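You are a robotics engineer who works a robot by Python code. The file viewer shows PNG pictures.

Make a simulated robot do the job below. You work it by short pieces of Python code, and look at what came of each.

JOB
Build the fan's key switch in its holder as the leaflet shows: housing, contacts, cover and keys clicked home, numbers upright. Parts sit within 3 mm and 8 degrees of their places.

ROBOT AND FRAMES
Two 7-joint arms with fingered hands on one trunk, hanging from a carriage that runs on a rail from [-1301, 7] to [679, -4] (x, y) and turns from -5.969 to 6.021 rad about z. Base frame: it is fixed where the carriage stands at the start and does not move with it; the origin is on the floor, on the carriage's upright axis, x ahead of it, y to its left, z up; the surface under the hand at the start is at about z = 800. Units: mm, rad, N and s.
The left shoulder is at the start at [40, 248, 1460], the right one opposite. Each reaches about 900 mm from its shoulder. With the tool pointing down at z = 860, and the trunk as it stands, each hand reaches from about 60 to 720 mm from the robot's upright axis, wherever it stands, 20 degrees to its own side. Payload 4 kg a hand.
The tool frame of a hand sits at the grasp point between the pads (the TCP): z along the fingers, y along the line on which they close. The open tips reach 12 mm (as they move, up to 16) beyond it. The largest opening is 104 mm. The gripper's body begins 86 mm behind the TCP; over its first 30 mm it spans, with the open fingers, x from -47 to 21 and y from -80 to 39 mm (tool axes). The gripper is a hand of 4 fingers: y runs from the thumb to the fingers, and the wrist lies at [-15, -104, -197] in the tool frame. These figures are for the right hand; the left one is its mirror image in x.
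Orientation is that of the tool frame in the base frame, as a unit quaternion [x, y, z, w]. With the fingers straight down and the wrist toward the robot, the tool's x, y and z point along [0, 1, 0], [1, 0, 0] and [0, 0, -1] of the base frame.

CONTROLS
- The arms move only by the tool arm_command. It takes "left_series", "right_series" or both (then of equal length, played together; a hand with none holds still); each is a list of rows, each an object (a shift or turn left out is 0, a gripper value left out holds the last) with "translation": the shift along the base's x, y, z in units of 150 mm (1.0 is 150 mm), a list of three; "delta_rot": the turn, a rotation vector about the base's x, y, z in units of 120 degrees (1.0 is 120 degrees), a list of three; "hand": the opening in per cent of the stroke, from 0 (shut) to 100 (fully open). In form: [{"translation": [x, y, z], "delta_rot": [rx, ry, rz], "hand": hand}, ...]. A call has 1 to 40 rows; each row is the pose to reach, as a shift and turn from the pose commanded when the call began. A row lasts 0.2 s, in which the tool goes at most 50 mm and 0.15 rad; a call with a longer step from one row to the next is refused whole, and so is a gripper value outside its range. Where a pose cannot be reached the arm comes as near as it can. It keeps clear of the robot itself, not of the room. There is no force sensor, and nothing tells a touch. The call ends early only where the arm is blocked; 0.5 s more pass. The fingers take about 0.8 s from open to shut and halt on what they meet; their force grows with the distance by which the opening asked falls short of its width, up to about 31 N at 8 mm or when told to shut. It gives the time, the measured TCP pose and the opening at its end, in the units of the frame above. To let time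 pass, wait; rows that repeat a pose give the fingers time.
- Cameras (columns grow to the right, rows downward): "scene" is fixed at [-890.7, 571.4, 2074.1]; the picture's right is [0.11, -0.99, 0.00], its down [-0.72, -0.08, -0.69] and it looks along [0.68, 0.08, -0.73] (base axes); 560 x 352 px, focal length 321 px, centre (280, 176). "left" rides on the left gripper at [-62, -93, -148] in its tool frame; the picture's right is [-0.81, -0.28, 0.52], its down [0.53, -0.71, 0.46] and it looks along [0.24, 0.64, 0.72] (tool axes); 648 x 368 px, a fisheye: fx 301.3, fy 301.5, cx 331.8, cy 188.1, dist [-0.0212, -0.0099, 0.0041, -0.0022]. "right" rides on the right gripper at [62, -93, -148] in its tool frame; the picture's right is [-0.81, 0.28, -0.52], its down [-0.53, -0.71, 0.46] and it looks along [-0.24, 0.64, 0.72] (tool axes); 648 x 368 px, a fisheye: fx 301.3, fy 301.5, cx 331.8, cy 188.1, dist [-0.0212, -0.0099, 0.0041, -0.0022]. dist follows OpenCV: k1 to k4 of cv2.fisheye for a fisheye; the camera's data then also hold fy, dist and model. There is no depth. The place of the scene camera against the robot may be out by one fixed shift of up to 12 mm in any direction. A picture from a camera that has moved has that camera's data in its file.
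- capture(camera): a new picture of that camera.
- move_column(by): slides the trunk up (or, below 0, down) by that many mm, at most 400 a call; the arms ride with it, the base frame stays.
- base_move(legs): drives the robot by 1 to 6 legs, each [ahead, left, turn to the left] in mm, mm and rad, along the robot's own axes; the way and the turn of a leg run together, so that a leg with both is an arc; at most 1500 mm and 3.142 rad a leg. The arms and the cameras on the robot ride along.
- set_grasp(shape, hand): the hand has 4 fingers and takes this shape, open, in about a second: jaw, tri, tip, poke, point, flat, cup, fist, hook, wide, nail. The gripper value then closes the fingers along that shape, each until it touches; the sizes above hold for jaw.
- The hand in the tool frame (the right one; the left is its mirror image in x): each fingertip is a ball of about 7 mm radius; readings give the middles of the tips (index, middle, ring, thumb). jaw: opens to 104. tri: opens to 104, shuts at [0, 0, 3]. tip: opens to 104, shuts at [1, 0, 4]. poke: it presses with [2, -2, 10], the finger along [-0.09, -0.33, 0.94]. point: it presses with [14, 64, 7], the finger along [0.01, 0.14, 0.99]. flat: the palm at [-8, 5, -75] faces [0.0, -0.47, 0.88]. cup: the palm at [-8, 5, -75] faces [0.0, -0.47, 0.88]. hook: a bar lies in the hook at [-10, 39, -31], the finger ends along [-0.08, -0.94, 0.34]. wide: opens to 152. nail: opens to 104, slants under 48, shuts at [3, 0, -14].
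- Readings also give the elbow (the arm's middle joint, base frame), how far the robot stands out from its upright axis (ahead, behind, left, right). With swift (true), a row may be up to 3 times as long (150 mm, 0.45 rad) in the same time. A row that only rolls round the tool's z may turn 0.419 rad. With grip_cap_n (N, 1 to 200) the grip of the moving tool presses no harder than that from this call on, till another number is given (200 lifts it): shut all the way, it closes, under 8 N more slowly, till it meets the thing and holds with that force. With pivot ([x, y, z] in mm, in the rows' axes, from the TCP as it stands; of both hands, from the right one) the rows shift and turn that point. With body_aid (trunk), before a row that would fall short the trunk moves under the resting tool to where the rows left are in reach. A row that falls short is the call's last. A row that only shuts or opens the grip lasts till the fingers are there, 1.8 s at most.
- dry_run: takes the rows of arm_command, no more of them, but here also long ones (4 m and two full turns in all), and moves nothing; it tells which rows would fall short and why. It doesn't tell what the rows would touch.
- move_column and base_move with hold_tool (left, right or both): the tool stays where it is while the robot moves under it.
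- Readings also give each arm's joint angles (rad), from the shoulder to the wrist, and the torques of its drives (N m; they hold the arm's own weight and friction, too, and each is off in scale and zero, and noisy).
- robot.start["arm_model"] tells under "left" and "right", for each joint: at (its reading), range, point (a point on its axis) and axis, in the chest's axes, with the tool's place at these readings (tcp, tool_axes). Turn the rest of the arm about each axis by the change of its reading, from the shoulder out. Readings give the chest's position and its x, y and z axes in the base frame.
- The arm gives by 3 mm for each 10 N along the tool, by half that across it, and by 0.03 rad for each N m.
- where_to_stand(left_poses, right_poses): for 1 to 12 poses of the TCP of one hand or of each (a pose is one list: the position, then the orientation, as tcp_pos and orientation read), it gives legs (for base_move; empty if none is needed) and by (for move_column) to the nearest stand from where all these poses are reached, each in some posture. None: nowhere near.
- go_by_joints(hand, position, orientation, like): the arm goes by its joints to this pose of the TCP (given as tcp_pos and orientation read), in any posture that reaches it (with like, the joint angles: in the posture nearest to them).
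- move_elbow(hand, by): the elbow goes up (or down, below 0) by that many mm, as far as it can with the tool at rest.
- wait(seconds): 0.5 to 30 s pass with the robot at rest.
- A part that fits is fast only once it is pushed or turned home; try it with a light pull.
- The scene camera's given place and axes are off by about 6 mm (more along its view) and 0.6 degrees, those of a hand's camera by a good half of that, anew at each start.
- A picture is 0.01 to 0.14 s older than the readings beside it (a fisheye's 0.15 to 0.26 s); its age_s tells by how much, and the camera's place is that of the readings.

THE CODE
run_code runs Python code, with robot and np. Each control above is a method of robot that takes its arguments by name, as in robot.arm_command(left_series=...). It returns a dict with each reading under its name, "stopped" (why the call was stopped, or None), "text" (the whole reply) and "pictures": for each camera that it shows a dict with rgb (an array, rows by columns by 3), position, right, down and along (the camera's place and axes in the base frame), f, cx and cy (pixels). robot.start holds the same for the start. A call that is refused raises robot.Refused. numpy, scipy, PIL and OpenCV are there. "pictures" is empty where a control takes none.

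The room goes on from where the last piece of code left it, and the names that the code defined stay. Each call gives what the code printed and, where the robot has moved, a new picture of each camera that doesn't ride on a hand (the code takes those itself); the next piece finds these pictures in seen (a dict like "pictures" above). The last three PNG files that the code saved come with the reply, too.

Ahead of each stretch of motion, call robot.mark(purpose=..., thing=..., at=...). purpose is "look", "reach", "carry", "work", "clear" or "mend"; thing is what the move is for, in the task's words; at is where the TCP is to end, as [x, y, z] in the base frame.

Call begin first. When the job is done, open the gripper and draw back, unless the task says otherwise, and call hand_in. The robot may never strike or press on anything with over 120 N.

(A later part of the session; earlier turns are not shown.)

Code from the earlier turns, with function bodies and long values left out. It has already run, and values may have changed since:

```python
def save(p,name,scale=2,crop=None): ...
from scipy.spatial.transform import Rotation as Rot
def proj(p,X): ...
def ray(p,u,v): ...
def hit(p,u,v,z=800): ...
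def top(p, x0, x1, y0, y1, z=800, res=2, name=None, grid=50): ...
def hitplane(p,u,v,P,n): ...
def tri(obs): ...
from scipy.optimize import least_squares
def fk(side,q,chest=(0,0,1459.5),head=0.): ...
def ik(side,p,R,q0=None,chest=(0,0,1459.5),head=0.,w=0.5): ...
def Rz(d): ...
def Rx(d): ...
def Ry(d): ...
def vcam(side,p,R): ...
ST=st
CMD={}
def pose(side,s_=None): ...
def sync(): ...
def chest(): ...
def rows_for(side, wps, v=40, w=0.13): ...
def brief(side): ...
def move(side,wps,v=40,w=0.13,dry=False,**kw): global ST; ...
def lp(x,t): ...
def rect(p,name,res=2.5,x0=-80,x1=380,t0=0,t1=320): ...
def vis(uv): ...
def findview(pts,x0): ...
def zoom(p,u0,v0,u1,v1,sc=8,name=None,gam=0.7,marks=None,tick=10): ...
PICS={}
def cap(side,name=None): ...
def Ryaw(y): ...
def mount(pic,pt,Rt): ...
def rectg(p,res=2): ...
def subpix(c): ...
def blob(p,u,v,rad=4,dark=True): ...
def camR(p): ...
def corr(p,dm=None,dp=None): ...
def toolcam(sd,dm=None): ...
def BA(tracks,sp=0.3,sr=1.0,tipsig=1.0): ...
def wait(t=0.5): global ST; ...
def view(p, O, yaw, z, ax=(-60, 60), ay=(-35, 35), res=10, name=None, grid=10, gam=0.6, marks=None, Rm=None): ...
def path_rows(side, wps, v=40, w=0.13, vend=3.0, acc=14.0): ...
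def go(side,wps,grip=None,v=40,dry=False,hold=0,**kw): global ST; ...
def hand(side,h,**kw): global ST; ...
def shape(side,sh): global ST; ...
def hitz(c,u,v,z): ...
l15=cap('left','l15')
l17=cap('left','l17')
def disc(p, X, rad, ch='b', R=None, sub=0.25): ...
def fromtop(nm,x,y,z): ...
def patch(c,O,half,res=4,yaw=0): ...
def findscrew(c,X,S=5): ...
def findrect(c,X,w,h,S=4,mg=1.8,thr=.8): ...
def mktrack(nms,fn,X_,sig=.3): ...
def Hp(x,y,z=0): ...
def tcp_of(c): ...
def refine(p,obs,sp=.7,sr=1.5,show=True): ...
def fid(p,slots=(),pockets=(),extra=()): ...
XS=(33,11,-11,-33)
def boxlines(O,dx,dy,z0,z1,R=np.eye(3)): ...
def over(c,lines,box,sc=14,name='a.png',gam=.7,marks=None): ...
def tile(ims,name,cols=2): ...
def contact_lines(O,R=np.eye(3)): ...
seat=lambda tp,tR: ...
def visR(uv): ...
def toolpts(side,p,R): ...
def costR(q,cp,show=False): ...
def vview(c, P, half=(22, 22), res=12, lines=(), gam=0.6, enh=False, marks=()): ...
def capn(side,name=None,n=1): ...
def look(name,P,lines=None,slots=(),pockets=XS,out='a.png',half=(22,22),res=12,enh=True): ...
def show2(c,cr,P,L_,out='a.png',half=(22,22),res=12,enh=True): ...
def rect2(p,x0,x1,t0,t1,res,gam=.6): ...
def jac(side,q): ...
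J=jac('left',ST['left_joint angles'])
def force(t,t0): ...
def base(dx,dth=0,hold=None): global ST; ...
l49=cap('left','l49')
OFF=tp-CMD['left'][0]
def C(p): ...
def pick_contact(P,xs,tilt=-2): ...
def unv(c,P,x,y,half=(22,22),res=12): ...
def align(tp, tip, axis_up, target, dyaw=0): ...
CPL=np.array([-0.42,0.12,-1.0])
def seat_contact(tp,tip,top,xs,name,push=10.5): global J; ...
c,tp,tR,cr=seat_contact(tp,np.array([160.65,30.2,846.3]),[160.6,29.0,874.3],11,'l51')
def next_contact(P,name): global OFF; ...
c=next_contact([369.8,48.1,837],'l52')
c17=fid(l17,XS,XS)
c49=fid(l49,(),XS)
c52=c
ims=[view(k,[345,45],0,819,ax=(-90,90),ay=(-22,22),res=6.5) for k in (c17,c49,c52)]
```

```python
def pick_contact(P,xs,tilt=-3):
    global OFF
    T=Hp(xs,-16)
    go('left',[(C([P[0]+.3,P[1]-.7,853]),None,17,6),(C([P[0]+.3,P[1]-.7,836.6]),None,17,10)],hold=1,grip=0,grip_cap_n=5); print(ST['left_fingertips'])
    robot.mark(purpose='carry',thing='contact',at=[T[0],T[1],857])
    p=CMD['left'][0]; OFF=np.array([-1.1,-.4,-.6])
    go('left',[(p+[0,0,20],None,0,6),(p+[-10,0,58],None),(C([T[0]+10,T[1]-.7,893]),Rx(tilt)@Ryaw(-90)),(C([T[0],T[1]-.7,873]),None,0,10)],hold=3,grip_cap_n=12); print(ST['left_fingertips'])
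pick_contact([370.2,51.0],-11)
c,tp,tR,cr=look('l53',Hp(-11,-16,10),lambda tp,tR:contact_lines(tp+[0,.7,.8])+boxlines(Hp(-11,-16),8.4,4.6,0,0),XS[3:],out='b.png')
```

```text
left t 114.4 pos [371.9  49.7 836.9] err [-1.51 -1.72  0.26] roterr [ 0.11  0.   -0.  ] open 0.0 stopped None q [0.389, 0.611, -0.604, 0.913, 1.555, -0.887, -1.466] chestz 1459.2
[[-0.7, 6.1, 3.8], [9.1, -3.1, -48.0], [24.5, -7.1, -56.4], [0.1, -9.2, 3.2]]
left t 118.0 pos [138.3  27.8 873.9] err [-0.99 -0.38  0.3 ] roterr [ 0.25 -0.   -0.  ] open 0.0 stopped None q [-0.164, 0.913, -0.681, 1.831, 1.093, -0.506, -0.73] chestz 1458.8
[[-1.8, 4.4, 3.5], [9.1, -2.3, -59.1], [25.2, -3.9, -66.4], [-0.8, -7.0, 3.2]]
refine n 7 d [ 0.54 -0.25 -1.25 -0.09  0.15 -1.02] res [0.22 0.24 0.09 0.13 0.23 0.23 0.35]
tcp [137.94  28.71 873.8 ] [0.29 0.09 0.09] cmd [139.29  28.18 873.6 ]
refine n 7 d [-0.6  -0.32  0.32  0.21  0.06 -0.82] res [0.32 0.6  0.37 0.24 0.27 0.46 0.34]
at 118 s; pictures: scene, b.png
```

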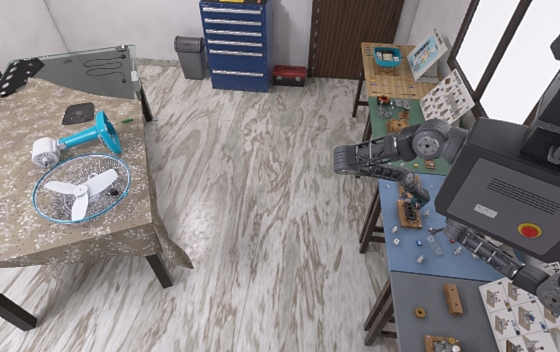

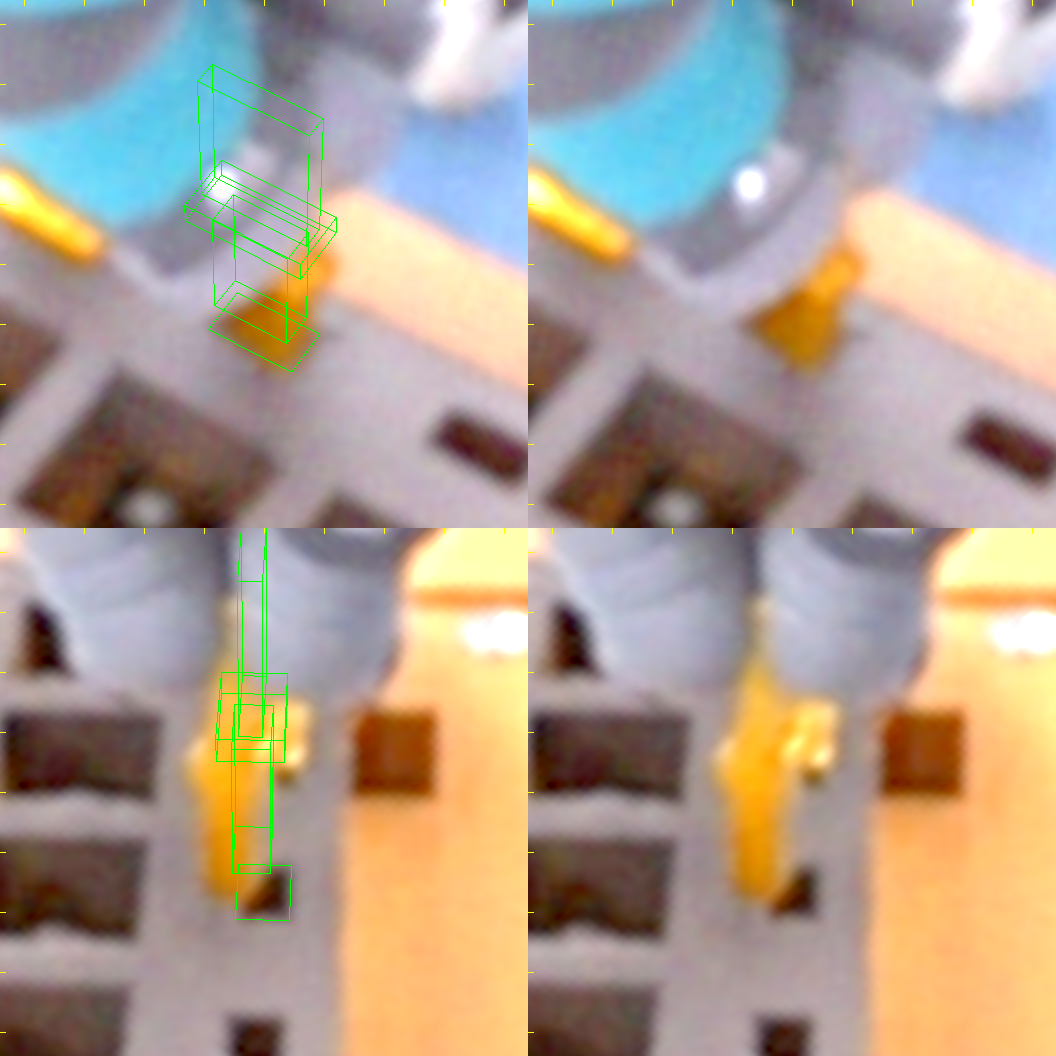

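```python
def solve_pt(obs,X0):
    # obs: (cam,P,x,y,offset)
    f=lambda X_:np.concatenate([proj(c_,X_+np.array(o))-unv(c_,P,x,y) for c_,P,x,y,o in obs])
    o=least_squares(f,np.array(X0,float)); print('pt',o.x,'res',o.fun); return o.x
P=Hp(-11,-16,10)
tip=solve_pt([(c,P,807,371,(-3.6,1.6,0)),(cr,P,757,901,(-3.6,0,0))],P)
c,tp,tR,cr=seat_contact(tp,tip,tip+[.2,-.2,28],-11,'l54',push=10)
```

```text
pt [137.68  31.02 844.22] res [0.3  0.22 0.42 0.05]
[139.58  25.85 874.1 ] [139.58  25.85 859.6 ]
left t 118.6 pos [138.   23.5 874. ] err [-1.58 -2.35 -0.1 ] roterr [-0.03 -0.16  0.02] open 0.0 stopped None q [-0.164, 0.908, -0.682, 1.829, 1.091, -0.492, -0.738] chestz 1458.8
left t 121.1 pos [139.1  26.2 857.3] err [ 3.09 -0.85  7.7 ] roterr [-0.15 -0.5   0.25] open 0.0 stopped None q [-0.154, 0.881, -0.707, 1.772, 1.121, -0.457, -0.796] chestz 1459.7
F [ -1.43  -2.48 -16.36]
refine n 7 d [-0.71 -0.35 -0.51 -0.14 -1.08 -1.06] res [0.34 0.13 0.3  0.19 0.38 0.27 0.3 ]
tcp [138.32  26.77 857.48] [-0.26 -0.5   0.2 ] cmd [136.01  27.05 849.6 ]
refine n 5 d [-1.33  0.1  -0.    0.71 -0.8  -1.08] res [0.56 0.27 0.32 0.16 0.32]
left t 122.0 pos [138.1  26.1 859.2] err [-1.48  0.25  0.6 ] roterr [ 0.09 -0.28  0.02] open 0.0 stopped None q [-0.15, 0.887, -0.705, 1.778, 1.117, -0.473, -0.785] chestz 1458.5
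left t 123.9 pos [136.3  25.2 864. ] err [-3.28 -0.65 -0.6 ] roterr [ 0.09 -0.28  0.02] open 0.0 stopped None q [-0.159, 0.895, -0.696, 1.799, 1.103, -0.476, -0.764] chestz 1458.7
F [-0.13 -0.34  1.04]
refine n 8 d [ 1.04  0.53 -0.42 -0.57  0.21 -0.19] res [0.12 0.44 0.09 0.25 0.09 0.18 0.21 0.25]
tcp [137.35  26.65 865.27] [ 0.   -0.14  0.16] cmd [139.58  25.85 864.6 ]
refine n 5 d [-0.01 -1.33 -0.02  1.55 -0.26 -0.13] res [0.55 0.36 0.11 0.4  0.46]
at 124 s; pictures: scene, a.png, b.png
```

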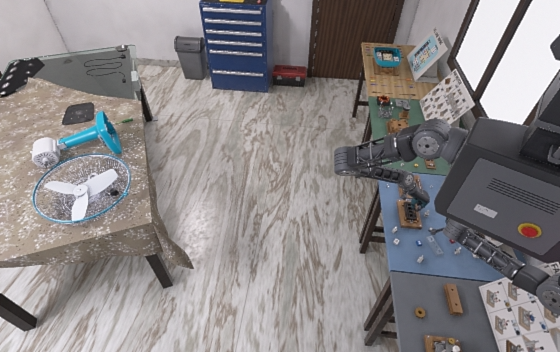

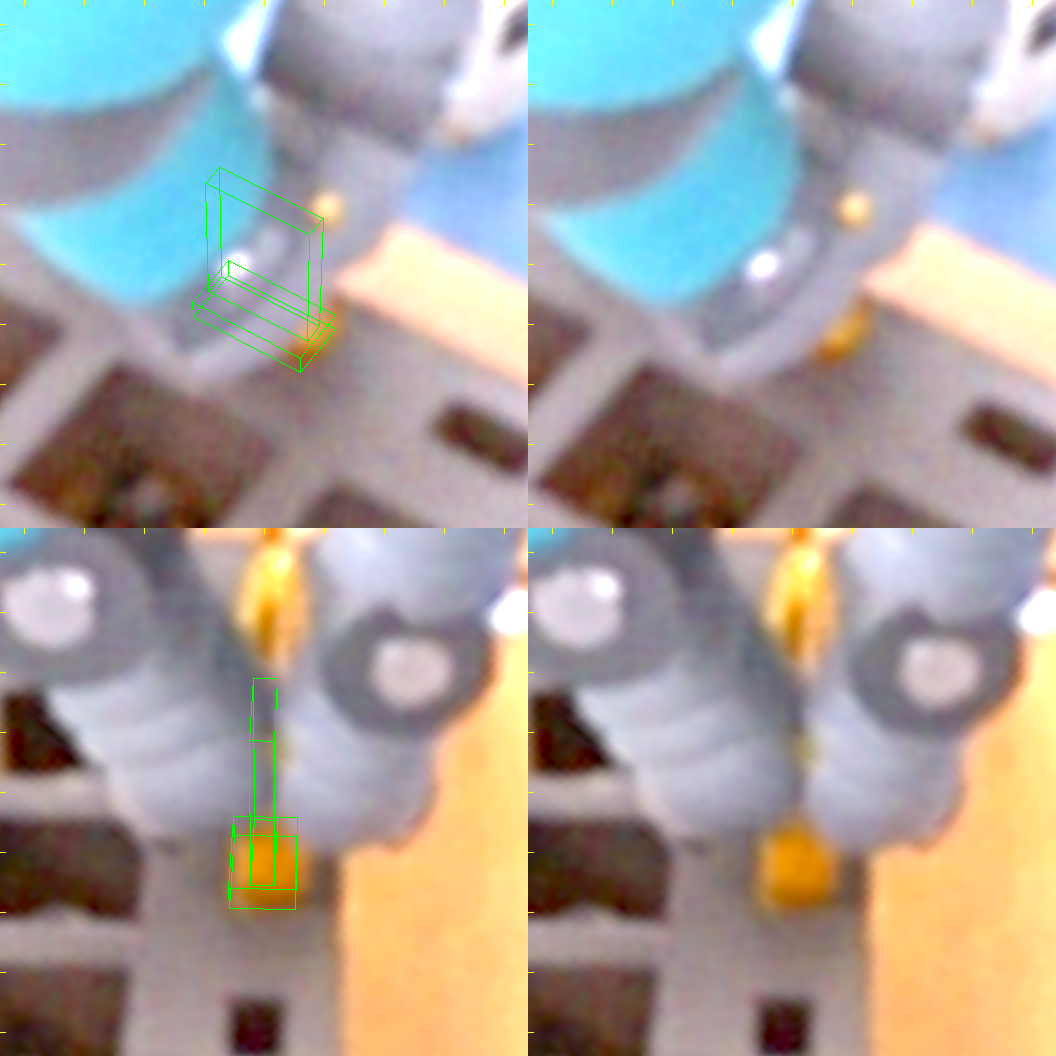

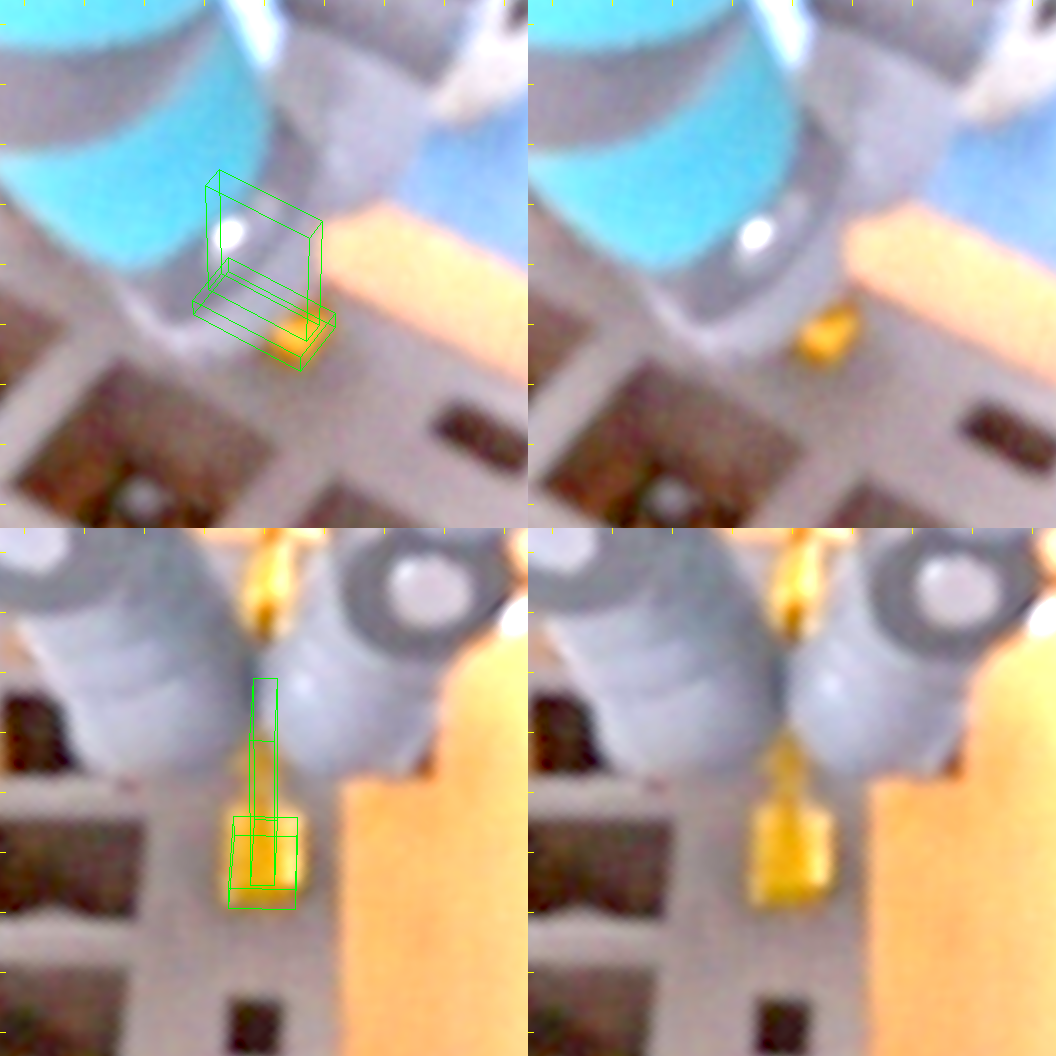

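```python
OFF=np.array([-3,-1.1,0])
c=next_contact([414.2,50.3,837],'l55')
view(c,[370,45],0,819,ax=(-100,70),ay=(-22,22),res=6.5,name='b.png')
```

```text
left t 125.2 pos [136.3  24.8 864.2] err [-3.28 -1.05 -0.4 ] roterr [ 0.09 -0.16  0.02] open 15.9 stopped None q [-0.157, 0.895, -0.696, 1.801, 1.103, -0.476, -0.763] chestz 1458.7
[[0.1, 15.8, 3.9], [8.2, -4.6, -47.2], [23.9, -6.5, -56.3], [-0.2, -17.6, 2.9]]
left t 127.8 pos [414.7  48.2 853.5] err [-2.8 -2.5  0.5] roterr [-0.11  0.11 -0.11] open 15.7 stopped None q [0.552, 0.552, -0.625, 0.689, 1.593, -0.962, -1.562] chestz 1458.7
refine n 4 d [ 1.09 -1.53  0.61  0.31 -0.23 -0.16] res [0.53 0.21 0.43 0.25]
[414.2   47.31 854.25] [-3.3  -3.39  1.25]
at 128 s; pictures: scene, a.png, b.png
```

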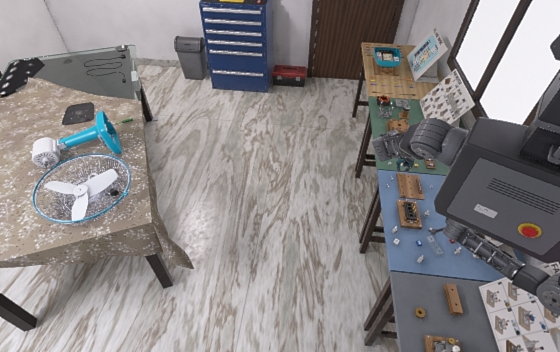

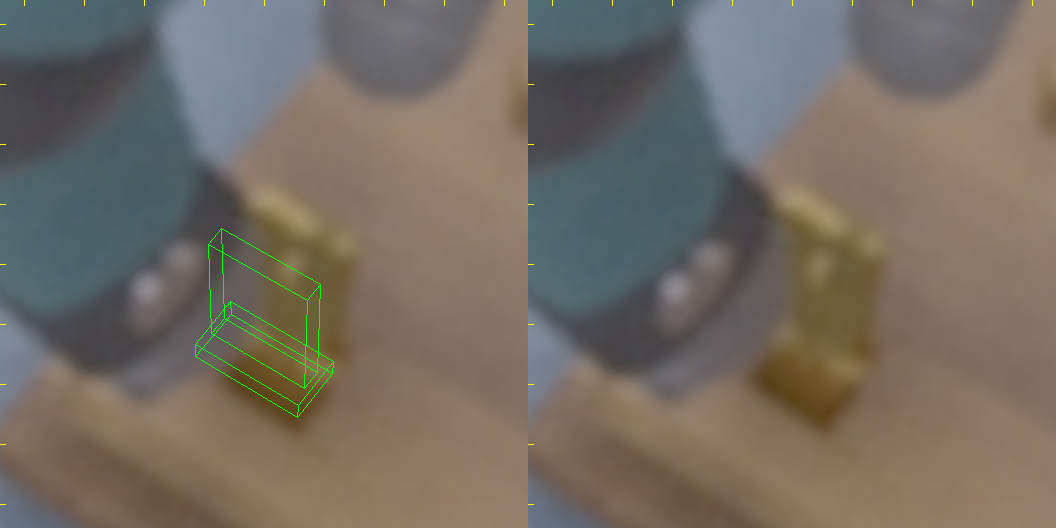

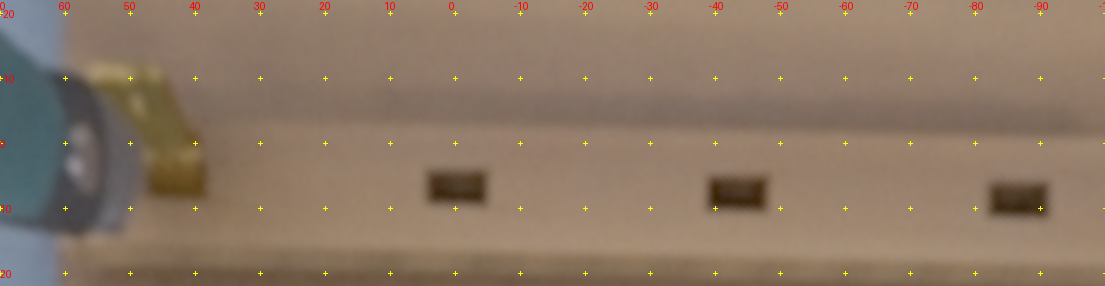

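```python
pick_contact([413.6,49.8],-33)
c,tp,tR,cr=look('l56',Hp(-33,-16,10),lambda tp,tR:contact_lines(tp+[0,.7,.8])+boxlines(Hp(-33,-16),8.4,4.6,0,0),(),out='b.png')
```

```text
left t 129.8 pos [414.5  51.9 836. ] err [-2.7  -0.59  0.65] roterr [-0.11  0.11 -0.11] open 0.0 stopped None q [0.593, 0.492, -0.607, 0.534, 1.609, -0.962, -1.672] chestz 1458.7
[[-1.7, 3.9, 3.2], [9.1, -3.1, -50.6], [25.8, -6.9, -58.4], [-0.3, -8.6, 4.0]]
left t 133.9 pos [115.   29.3 874.8] err [-2.29  0.97  1.2 ] roterr [ 0.25 -0.11  0.12] open 0.0 stopped None q [-0.204, 0.925, -0.695, 1.876, 0.998, -0.475, -0.646] chestz 1458.8
[[-3.4, 4.3, 4.6], [9.8, -1.9, -59.0], [25.4, -3.9, -65.8], [-0.2, -6.4, 2.8]]
refine n 7 d [ 0.32  0.16 -0.6  -0.61  0.06 -1.55] res [0.07 0.23 0.26 0.18 0.15 0.15 0.17]
tcp [115.94  29.   874.71] [ 0.16 -0.03  0.18] cmd [117.29  28.33 873.6 ]
refine n 4 d [ 0.11 -1.31 -0.14  1.52 -0.17  0.05] res [0.46 0.27 0.35 0.35]
at 134 s; pictures: scene, b.png
```

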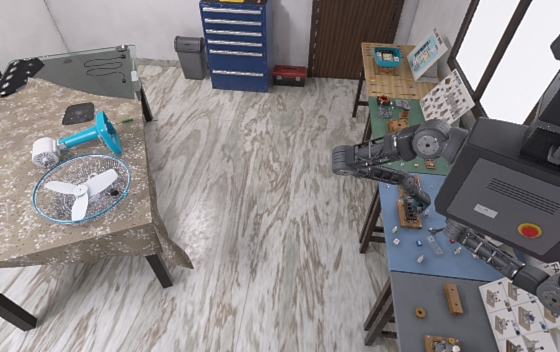

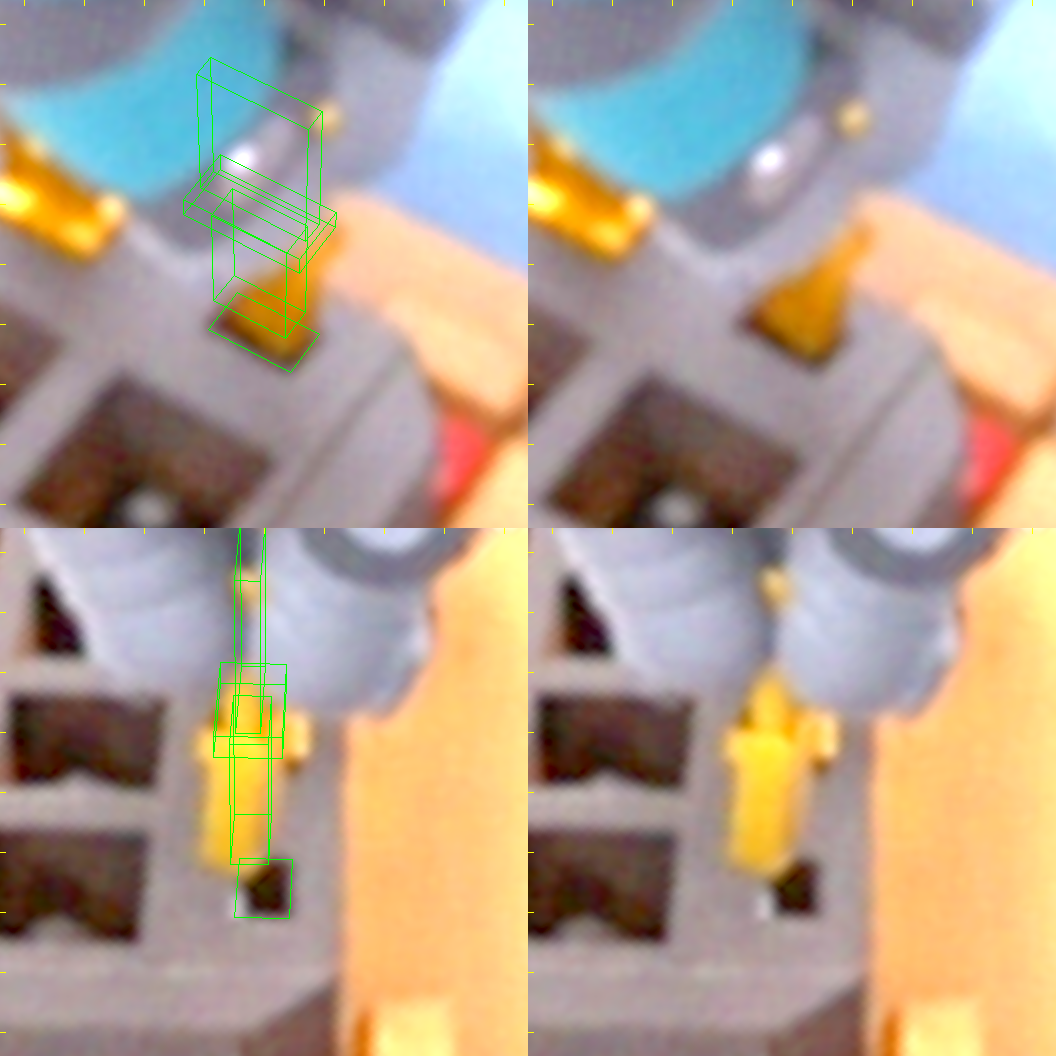

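```python
P=Hp(-33,-16,10)
tip=solve_pt([(c,P,818,361,(-3.4,2.0,0)),(cr,P,755,871,(-3.57,.44,0))],P)
topp=solve_pt([(c,P,853,118,(-4.9,0,0)),(cr,P,776,586,(-4.9,.5,0))],P)
def seat_contact(tp,tip,top,xs,name,push=10.5,dyaw=0):
    p,R=align(tp,tip,np.array(top)-tip,Hp(xs,-16,2.5),dyaw); s0=p+[0,0,-14.5]; print(p,s0)
    robot.mark(purpose='work',thing='contact',at=s0.tolist())
    go('left',[(p,R,0,4)],hold=1); t0=np.array(ST['left_joint torques'])
    global J; J=jac('left',ST['left_joint angles'])
    go('left',[(s0,None,0,3),(s0+push*np.array([-.33,.17,-1]),None,0,2.5)],hold=2); print('F',force(ST['left_joint torques'],t0))
    lk=look(name+'a',Hp(xs,-16,8),lambda tp,tR:contact_lines(Hp(xs,-16,16))[:24],[x for x in XS if x<xs],out='a.png')
    go('left',[(s0+[0,0,-1],None,0,4)],hold=1)
    go('left',[(s0+[0,0,-.7],None,0,4),(s0+[0,0,-.6],None,0,.05),(s0+[0,0,3.5],None,0,2)],hold=3,grip_cap_n=1.5); print('F',force(ST['left_joint torques'],t0))
    return look(name+'b',Hp(xs,-16,8),lambda tp,tR:contact_lines(Hp(xs,-16,16))[:24],[x for x in XS if x<xs],out='b.png')
c,tp,tR,cr=seat_contact(tp,tip,tip+[.3,-1.3,28],-33,'l57',push=10,dyaw=6)
```

```text
pt [114.15  31.16 847.97] res [-0.16 -0.1  -0.2  -0.01]
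pt [115.38  29.1  875.39] res [0.09 0.06 0.11 0.  ]
[119.13  27.21 870.42] [119.13  27.21 855.92]
left t 136.2 pos [117.2  27.1 870.6] err [-1.93 -0.11  0.18] roterr [-0.11 -0.24  0.11] open 0.0 stopped None q [-0.284, 0.89, -0.637, 1.869, 0.918, -0.387, -0.565] chestz 1458.8
left t 138.7 pos [115.5  26.4 854.7] err [-0.33 -2.51  8.78] roterr [-0.22 -0.24  0.11] open 0.0 stopped None q [-0.255, 0.874, -0.681, 1.812, 0.958, -0.346, -0.614] chestz 1458.9
F [  2.15  -1.01 -19.02]
refine n 6 d [-0.06  1.03 -0.2  -1.06 -0.24 -1.18] res [0.27 0.21 0.14 0.17 0.33 0.14]
tcp [117.2   27.59 854.94] [-0.39 -0.16  0.16] cmd [115.83  28.91 845.92]
refine n 2 d [ 0.3  -1.26  0.07  0.45  0.2   0.91] res [0.07 0.04]
left t 139.6 pos [116.1  26.2 855.8] err [-3.03 -1.01  0.88] roterr [-0.12  0.1   0.1 ] open 0.0 stopped None q [-0.253, 0.876, -0.677, 1.817, 0.953, -0.36, -0.606] chestz 1458.7
left t 141.7 pos [117.2  26.4 858.3] err [-1.93 -0.81 -1.12] roterr [ 0.01 -0.23  0.11] open 0.0 stopped None q [-0.262, 0.878, -0.667, 1.829, 0.939, -0.365, -0.592] chestz 1458.8
F [0.42 1.42 3.87]
refine n 6 d [ 0.44  0.65 -0.89 -0.88  0.37 -1.2 ] res [0.2  0.28 0.15 0.27 0.33 0.35]
tcp [117.23  27.04 858.89] [ 0.05 -0.18  0.2 ] cmd [119.13  27.21 859.42]
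refine n 3 d [ 0.34 -1.25 -0.33  1.    0.12  0.74] res [0.23 0.2  0.53]
at 142 s; pictures: scene, a.png, b.png
```

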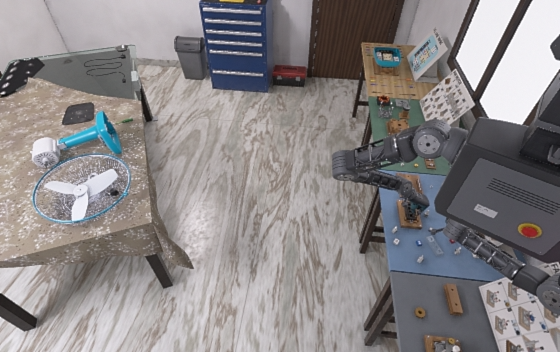

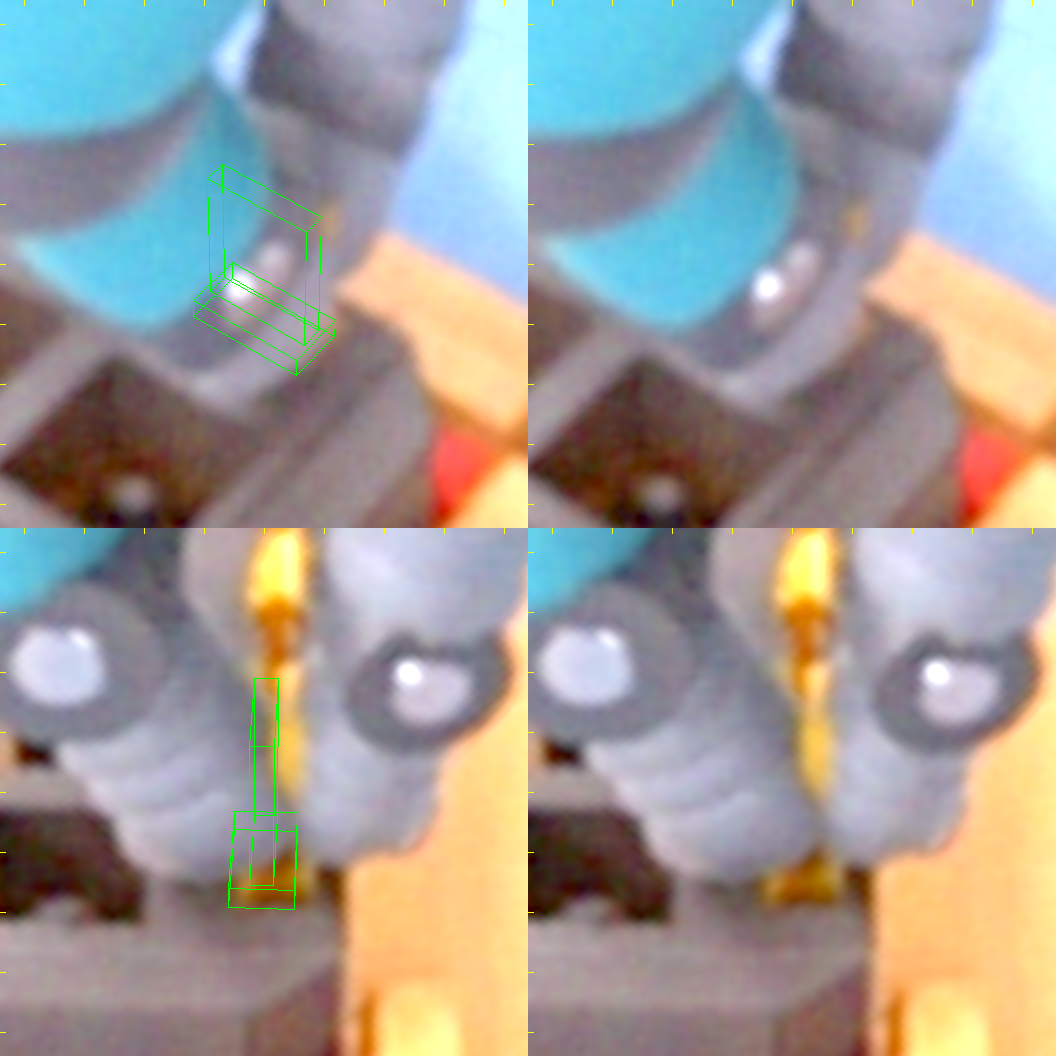

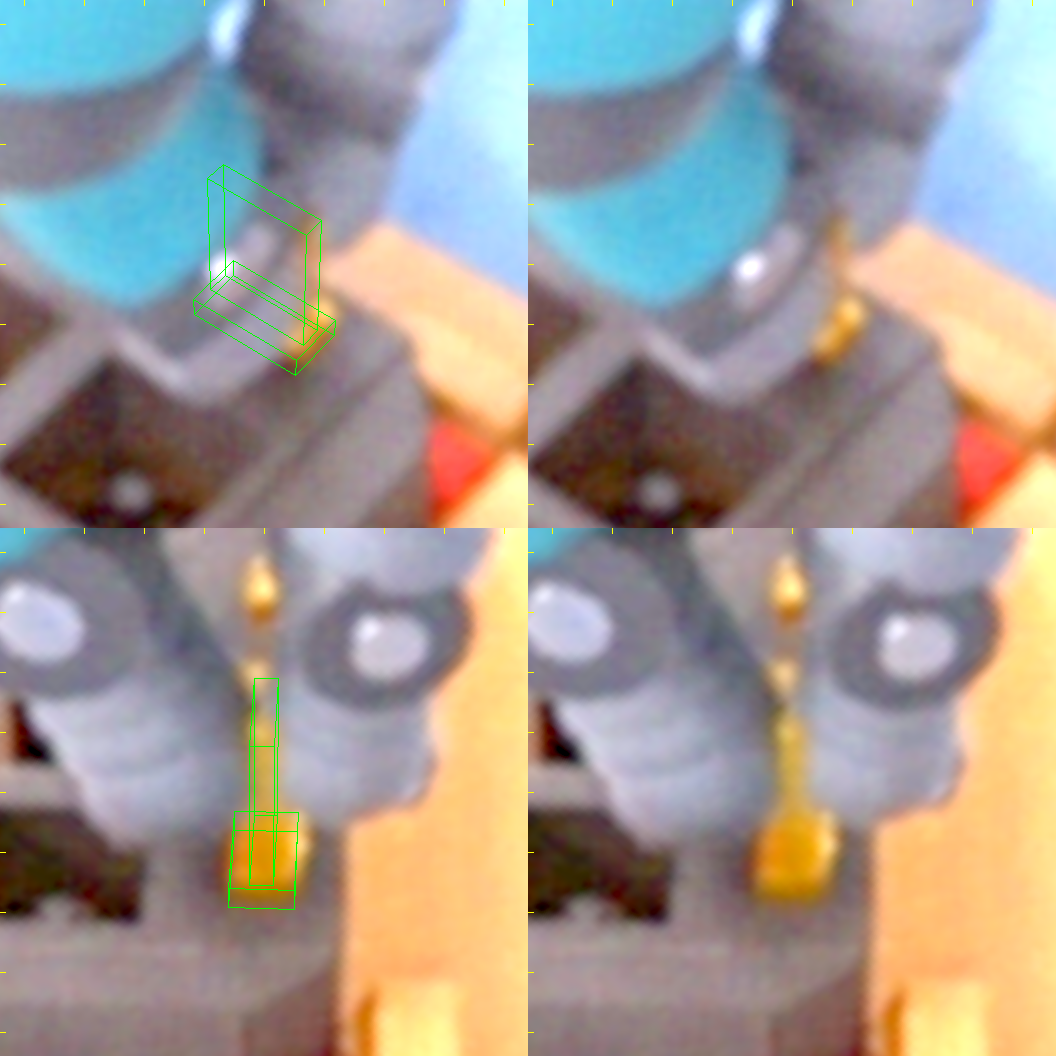

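```python
go('left',[(CMD['left'][0]+[0,0,3.5],None,0,2)],hold=3)
c,tp,tR,cr=look('l58',Hp(-33,-16,8),lambda tp,tR:contact_lines(Hp(-33,-16,16))[:24],(),out='b.png')
save(PICS['l55'],'l.png')
```

```text
left t 142.8 pos [116.7  26.4 861.9] err [-2.43 -0.81 -1.02] roterr [ 0.   -0.12 -0.01] open 0.0 stopped None q [-0.264, 0.881, -0.661, 1.838, 0.935, -0.372, -0.585] chestz 1458.8
refine n 6 d [ 0.55  0.59 -0.06 -0.4   0.43 -0.94] res [0.33 0.31 0.09 0.1  0.25 0.17]
tcp [117.76  26.98 861.98] [-0.04 -0.12  0.16] cmd [119.13  27.21 862.92]
Traceback (most recent call last):
  File "code76", line 3, in <module>
    c,tp,tR,cr=look('l58',Hp(-33,-16,8),lambda tp,tR:contact_lines(Hp(-33,-16,16))[:24],(),out='b.png')
               ~~~~^^^^^^^^^^^^^^^^^^^^^^^^^^^^^^^^^^^^^^^^^^^^^^^^^^^^^^^^^^^^^^^^^^^^^^^^^^^^^^^^^^^^
  File "code54", line 23, in look
    pr=cap('right',name+'r'); cr=fid(pr,slots,pockets); show2(c,cr,P,lines(tp,tR) if lines else [],out,half,res,enh)
                                 ~~~^^^^^^^^^^^^^^^^^^
  File "code38", line 26, in fid
    return refine(p,obs) if obs else c
           ~~~~~~^^^^^^^
  File "code38", line 9, in refine
    o=least_squares(f,np.zeros(6),loss='soft_l1',f_scale=2); c=corr(p,dp=o.x)
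ValueError: Residuals are not finite in the initial point.
at 143 s; pictures: scene
```

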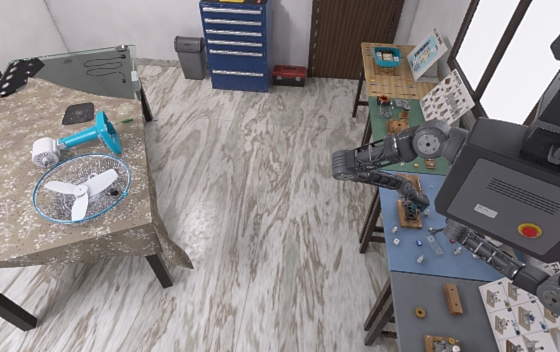

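```python
_subpix=subpix
def subpix(c):
    c=np.nan_to_num(c,nan=0,posinf=0,neginf=0); c[c>1.001]=0
    try: o=_subpix(c)
    except Exception: return None
    return o if o is not None and np.all(np.isfinite(o)) else None
c,tp,tR,cr=look('l58',Hp(-33,-16,8),lambda tp,tR:contact_lines(Hp(-33,-16,16))[:24],(),out='b.png')
save(PICS['l55'],'l.png'); save(PICS['l58r'],'r.png')
```

```text
refine n 6 d [ 0.56  0.56 -0.11 -0.41  0.45 -0.89] res [0.32 0.29 0.1  0.09 0.24 0.15]
tcp [117.72  27.   862.02] [-0.04 -0.12  0.16] cmd [119.13  27.21 862.92]
refine n 3 d [ 0.18 -1.32 -0.18  1.24  0.07  0.34] res [0.31 0.17 0.49]
at 143 s; pictures: b.png, l.png, r.png
```

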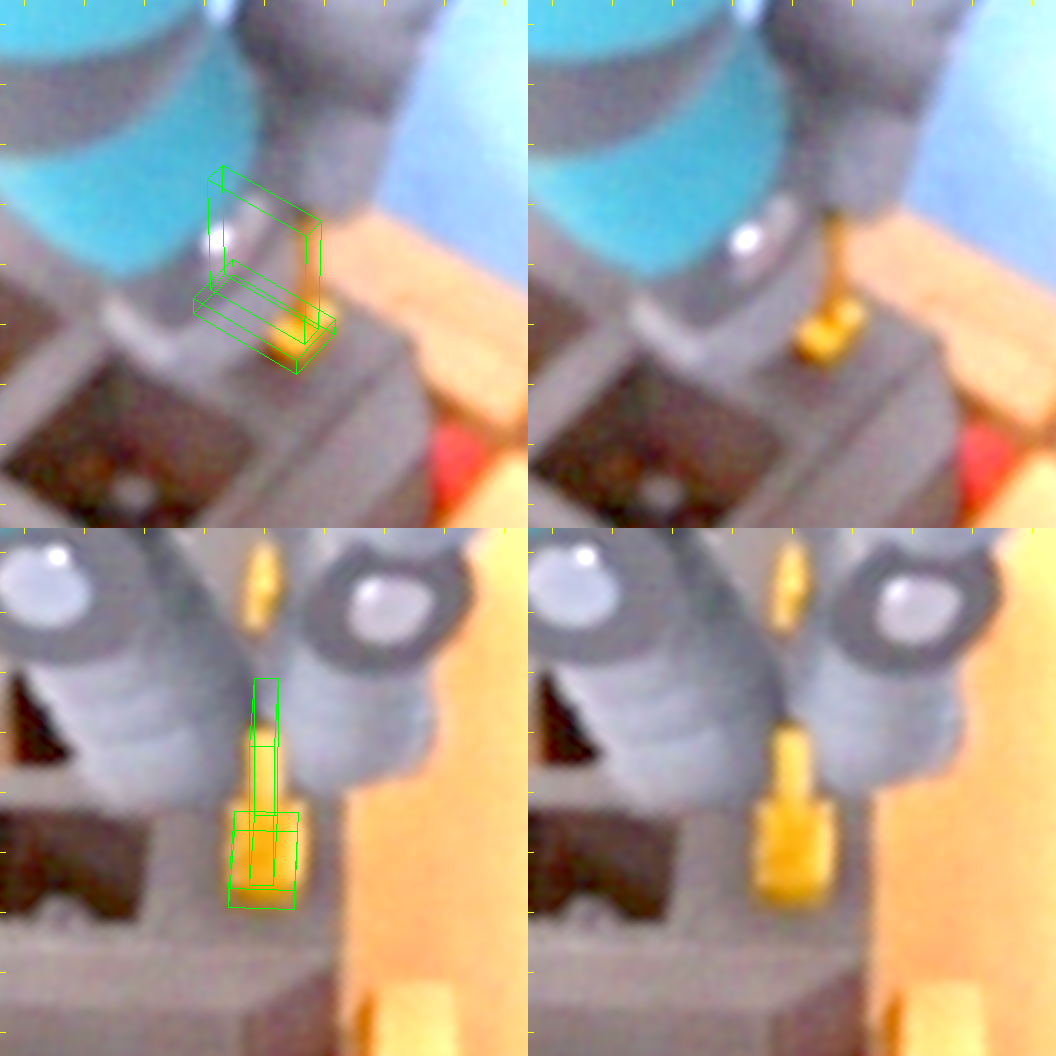

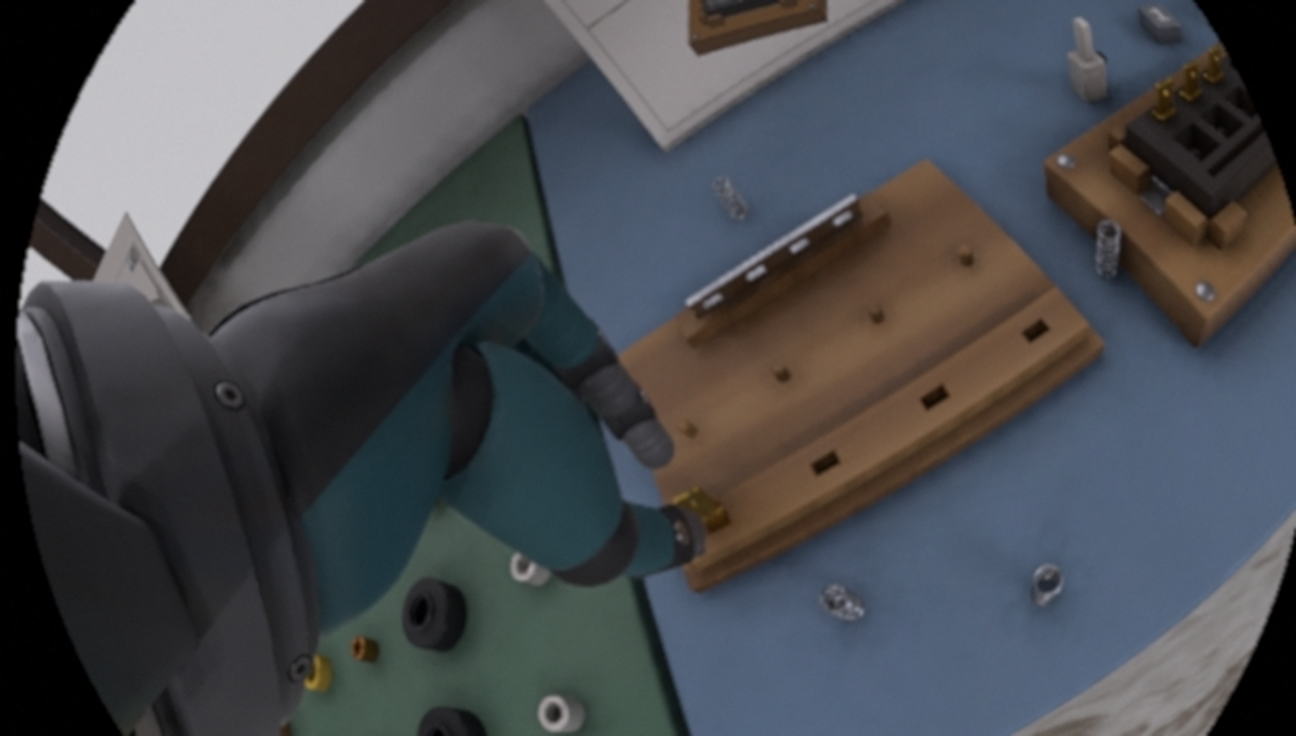

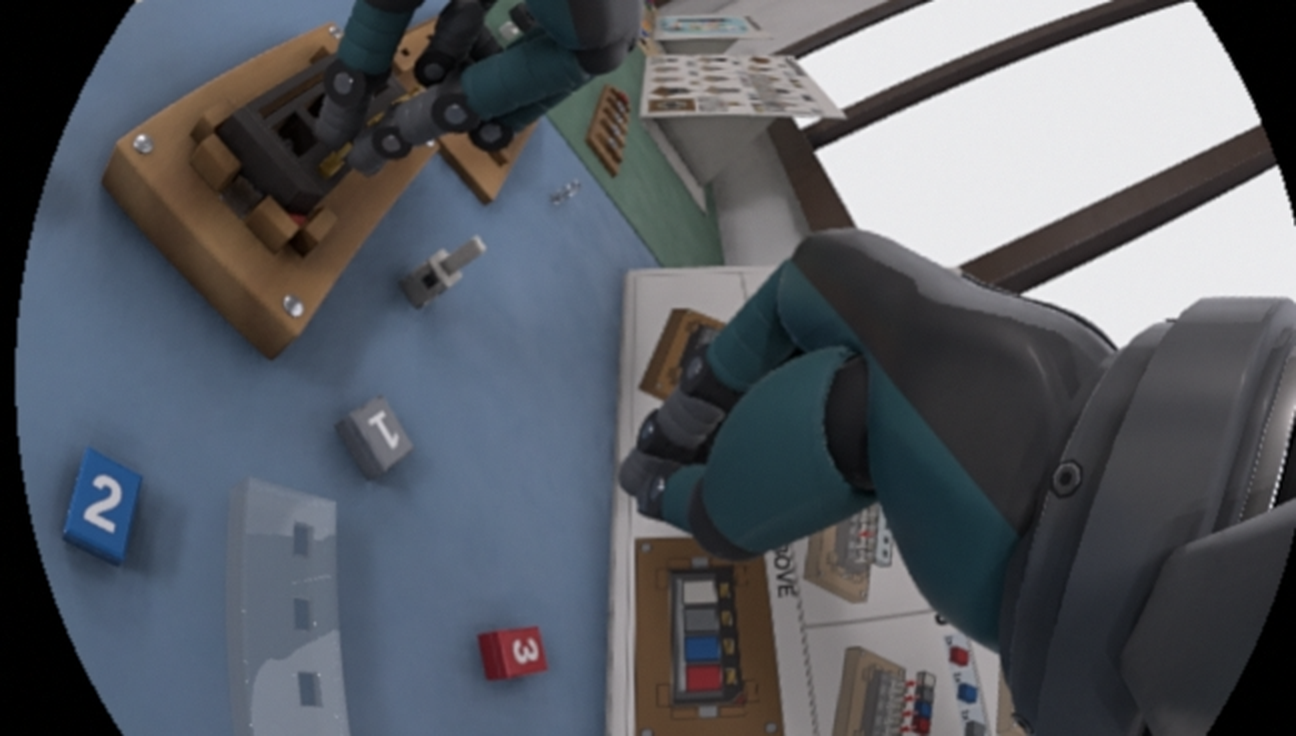

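```python
c55=fid(PICS['l55'],(),XS)
SP={'A':np.array([238,48,812.]),'B':np.array([388,102,812.]),'C':np.array([328,130,812.]),'D':np.array([350,-103,812.])}
def cyl(O,d,z0,z1,n=16,R=np.eye(3)):
    a=np.linspace(0,2*np.pi,n+1); L_=[]
    for z in (z0,z1):
        V=np.c_[d/2*np.cos(a),d/2*np.sin(a),0*a+z]@R.T+O; L_+=[(V[i],V[i+1]) for i in range(n)]
    return L_
cr49=fid(PICS['r49'],XS[1:],XS)
ims=[]
for k in 'ABCD':
    for cc in (c49 if k!='D' else cr49,c52,c55): ims.append(vview(cc,SP[k],(16,16),10,cyl(SP[k],9,-12,12),gam=.8))
tile(ims,'a.png',3)
c15=fid(l15,XS[2:],XS[2:])
pk=Hp(-11,2.1,-6)
tile([vview(cc,pk,(16,16),12,cyl(pk,4,0,-11)+boxlines(Hp(-11,2.1),16,15,0,0),gam=.5) for cc in (c15,c17,cr49,fid(PICS['l19'],XS[1:],XS[1:]),c49)],'b.png',3)
```

```text
refine n 4 d [ 1.09 -1.53  0.61  0.31 -0.23 -0.16] res [0.53 0.21 0.43 0.25]
refine n 10 d [-1.15 -1.08 -0.26  0.67 -0.28 -0.51] res [0.53 0.48 0.33 0.18 0.05 0.24 0.09 0.23 0.34 0.36]
refine n 7 d [-0.17 -0.37  0.05  0.4  -0.4   0.24] res [0.14 0.11 0.12 0.22 0.1  0.09 0.28]
refine n 9 d [ 1.15  0.37 -0.17 -0.35  0.36 -0.96] res [0.12 0.31 0.16 0.06 0.05 0.07 0.14 0.2  0.27]
at 143 s; pictures: a.png, b.png
```

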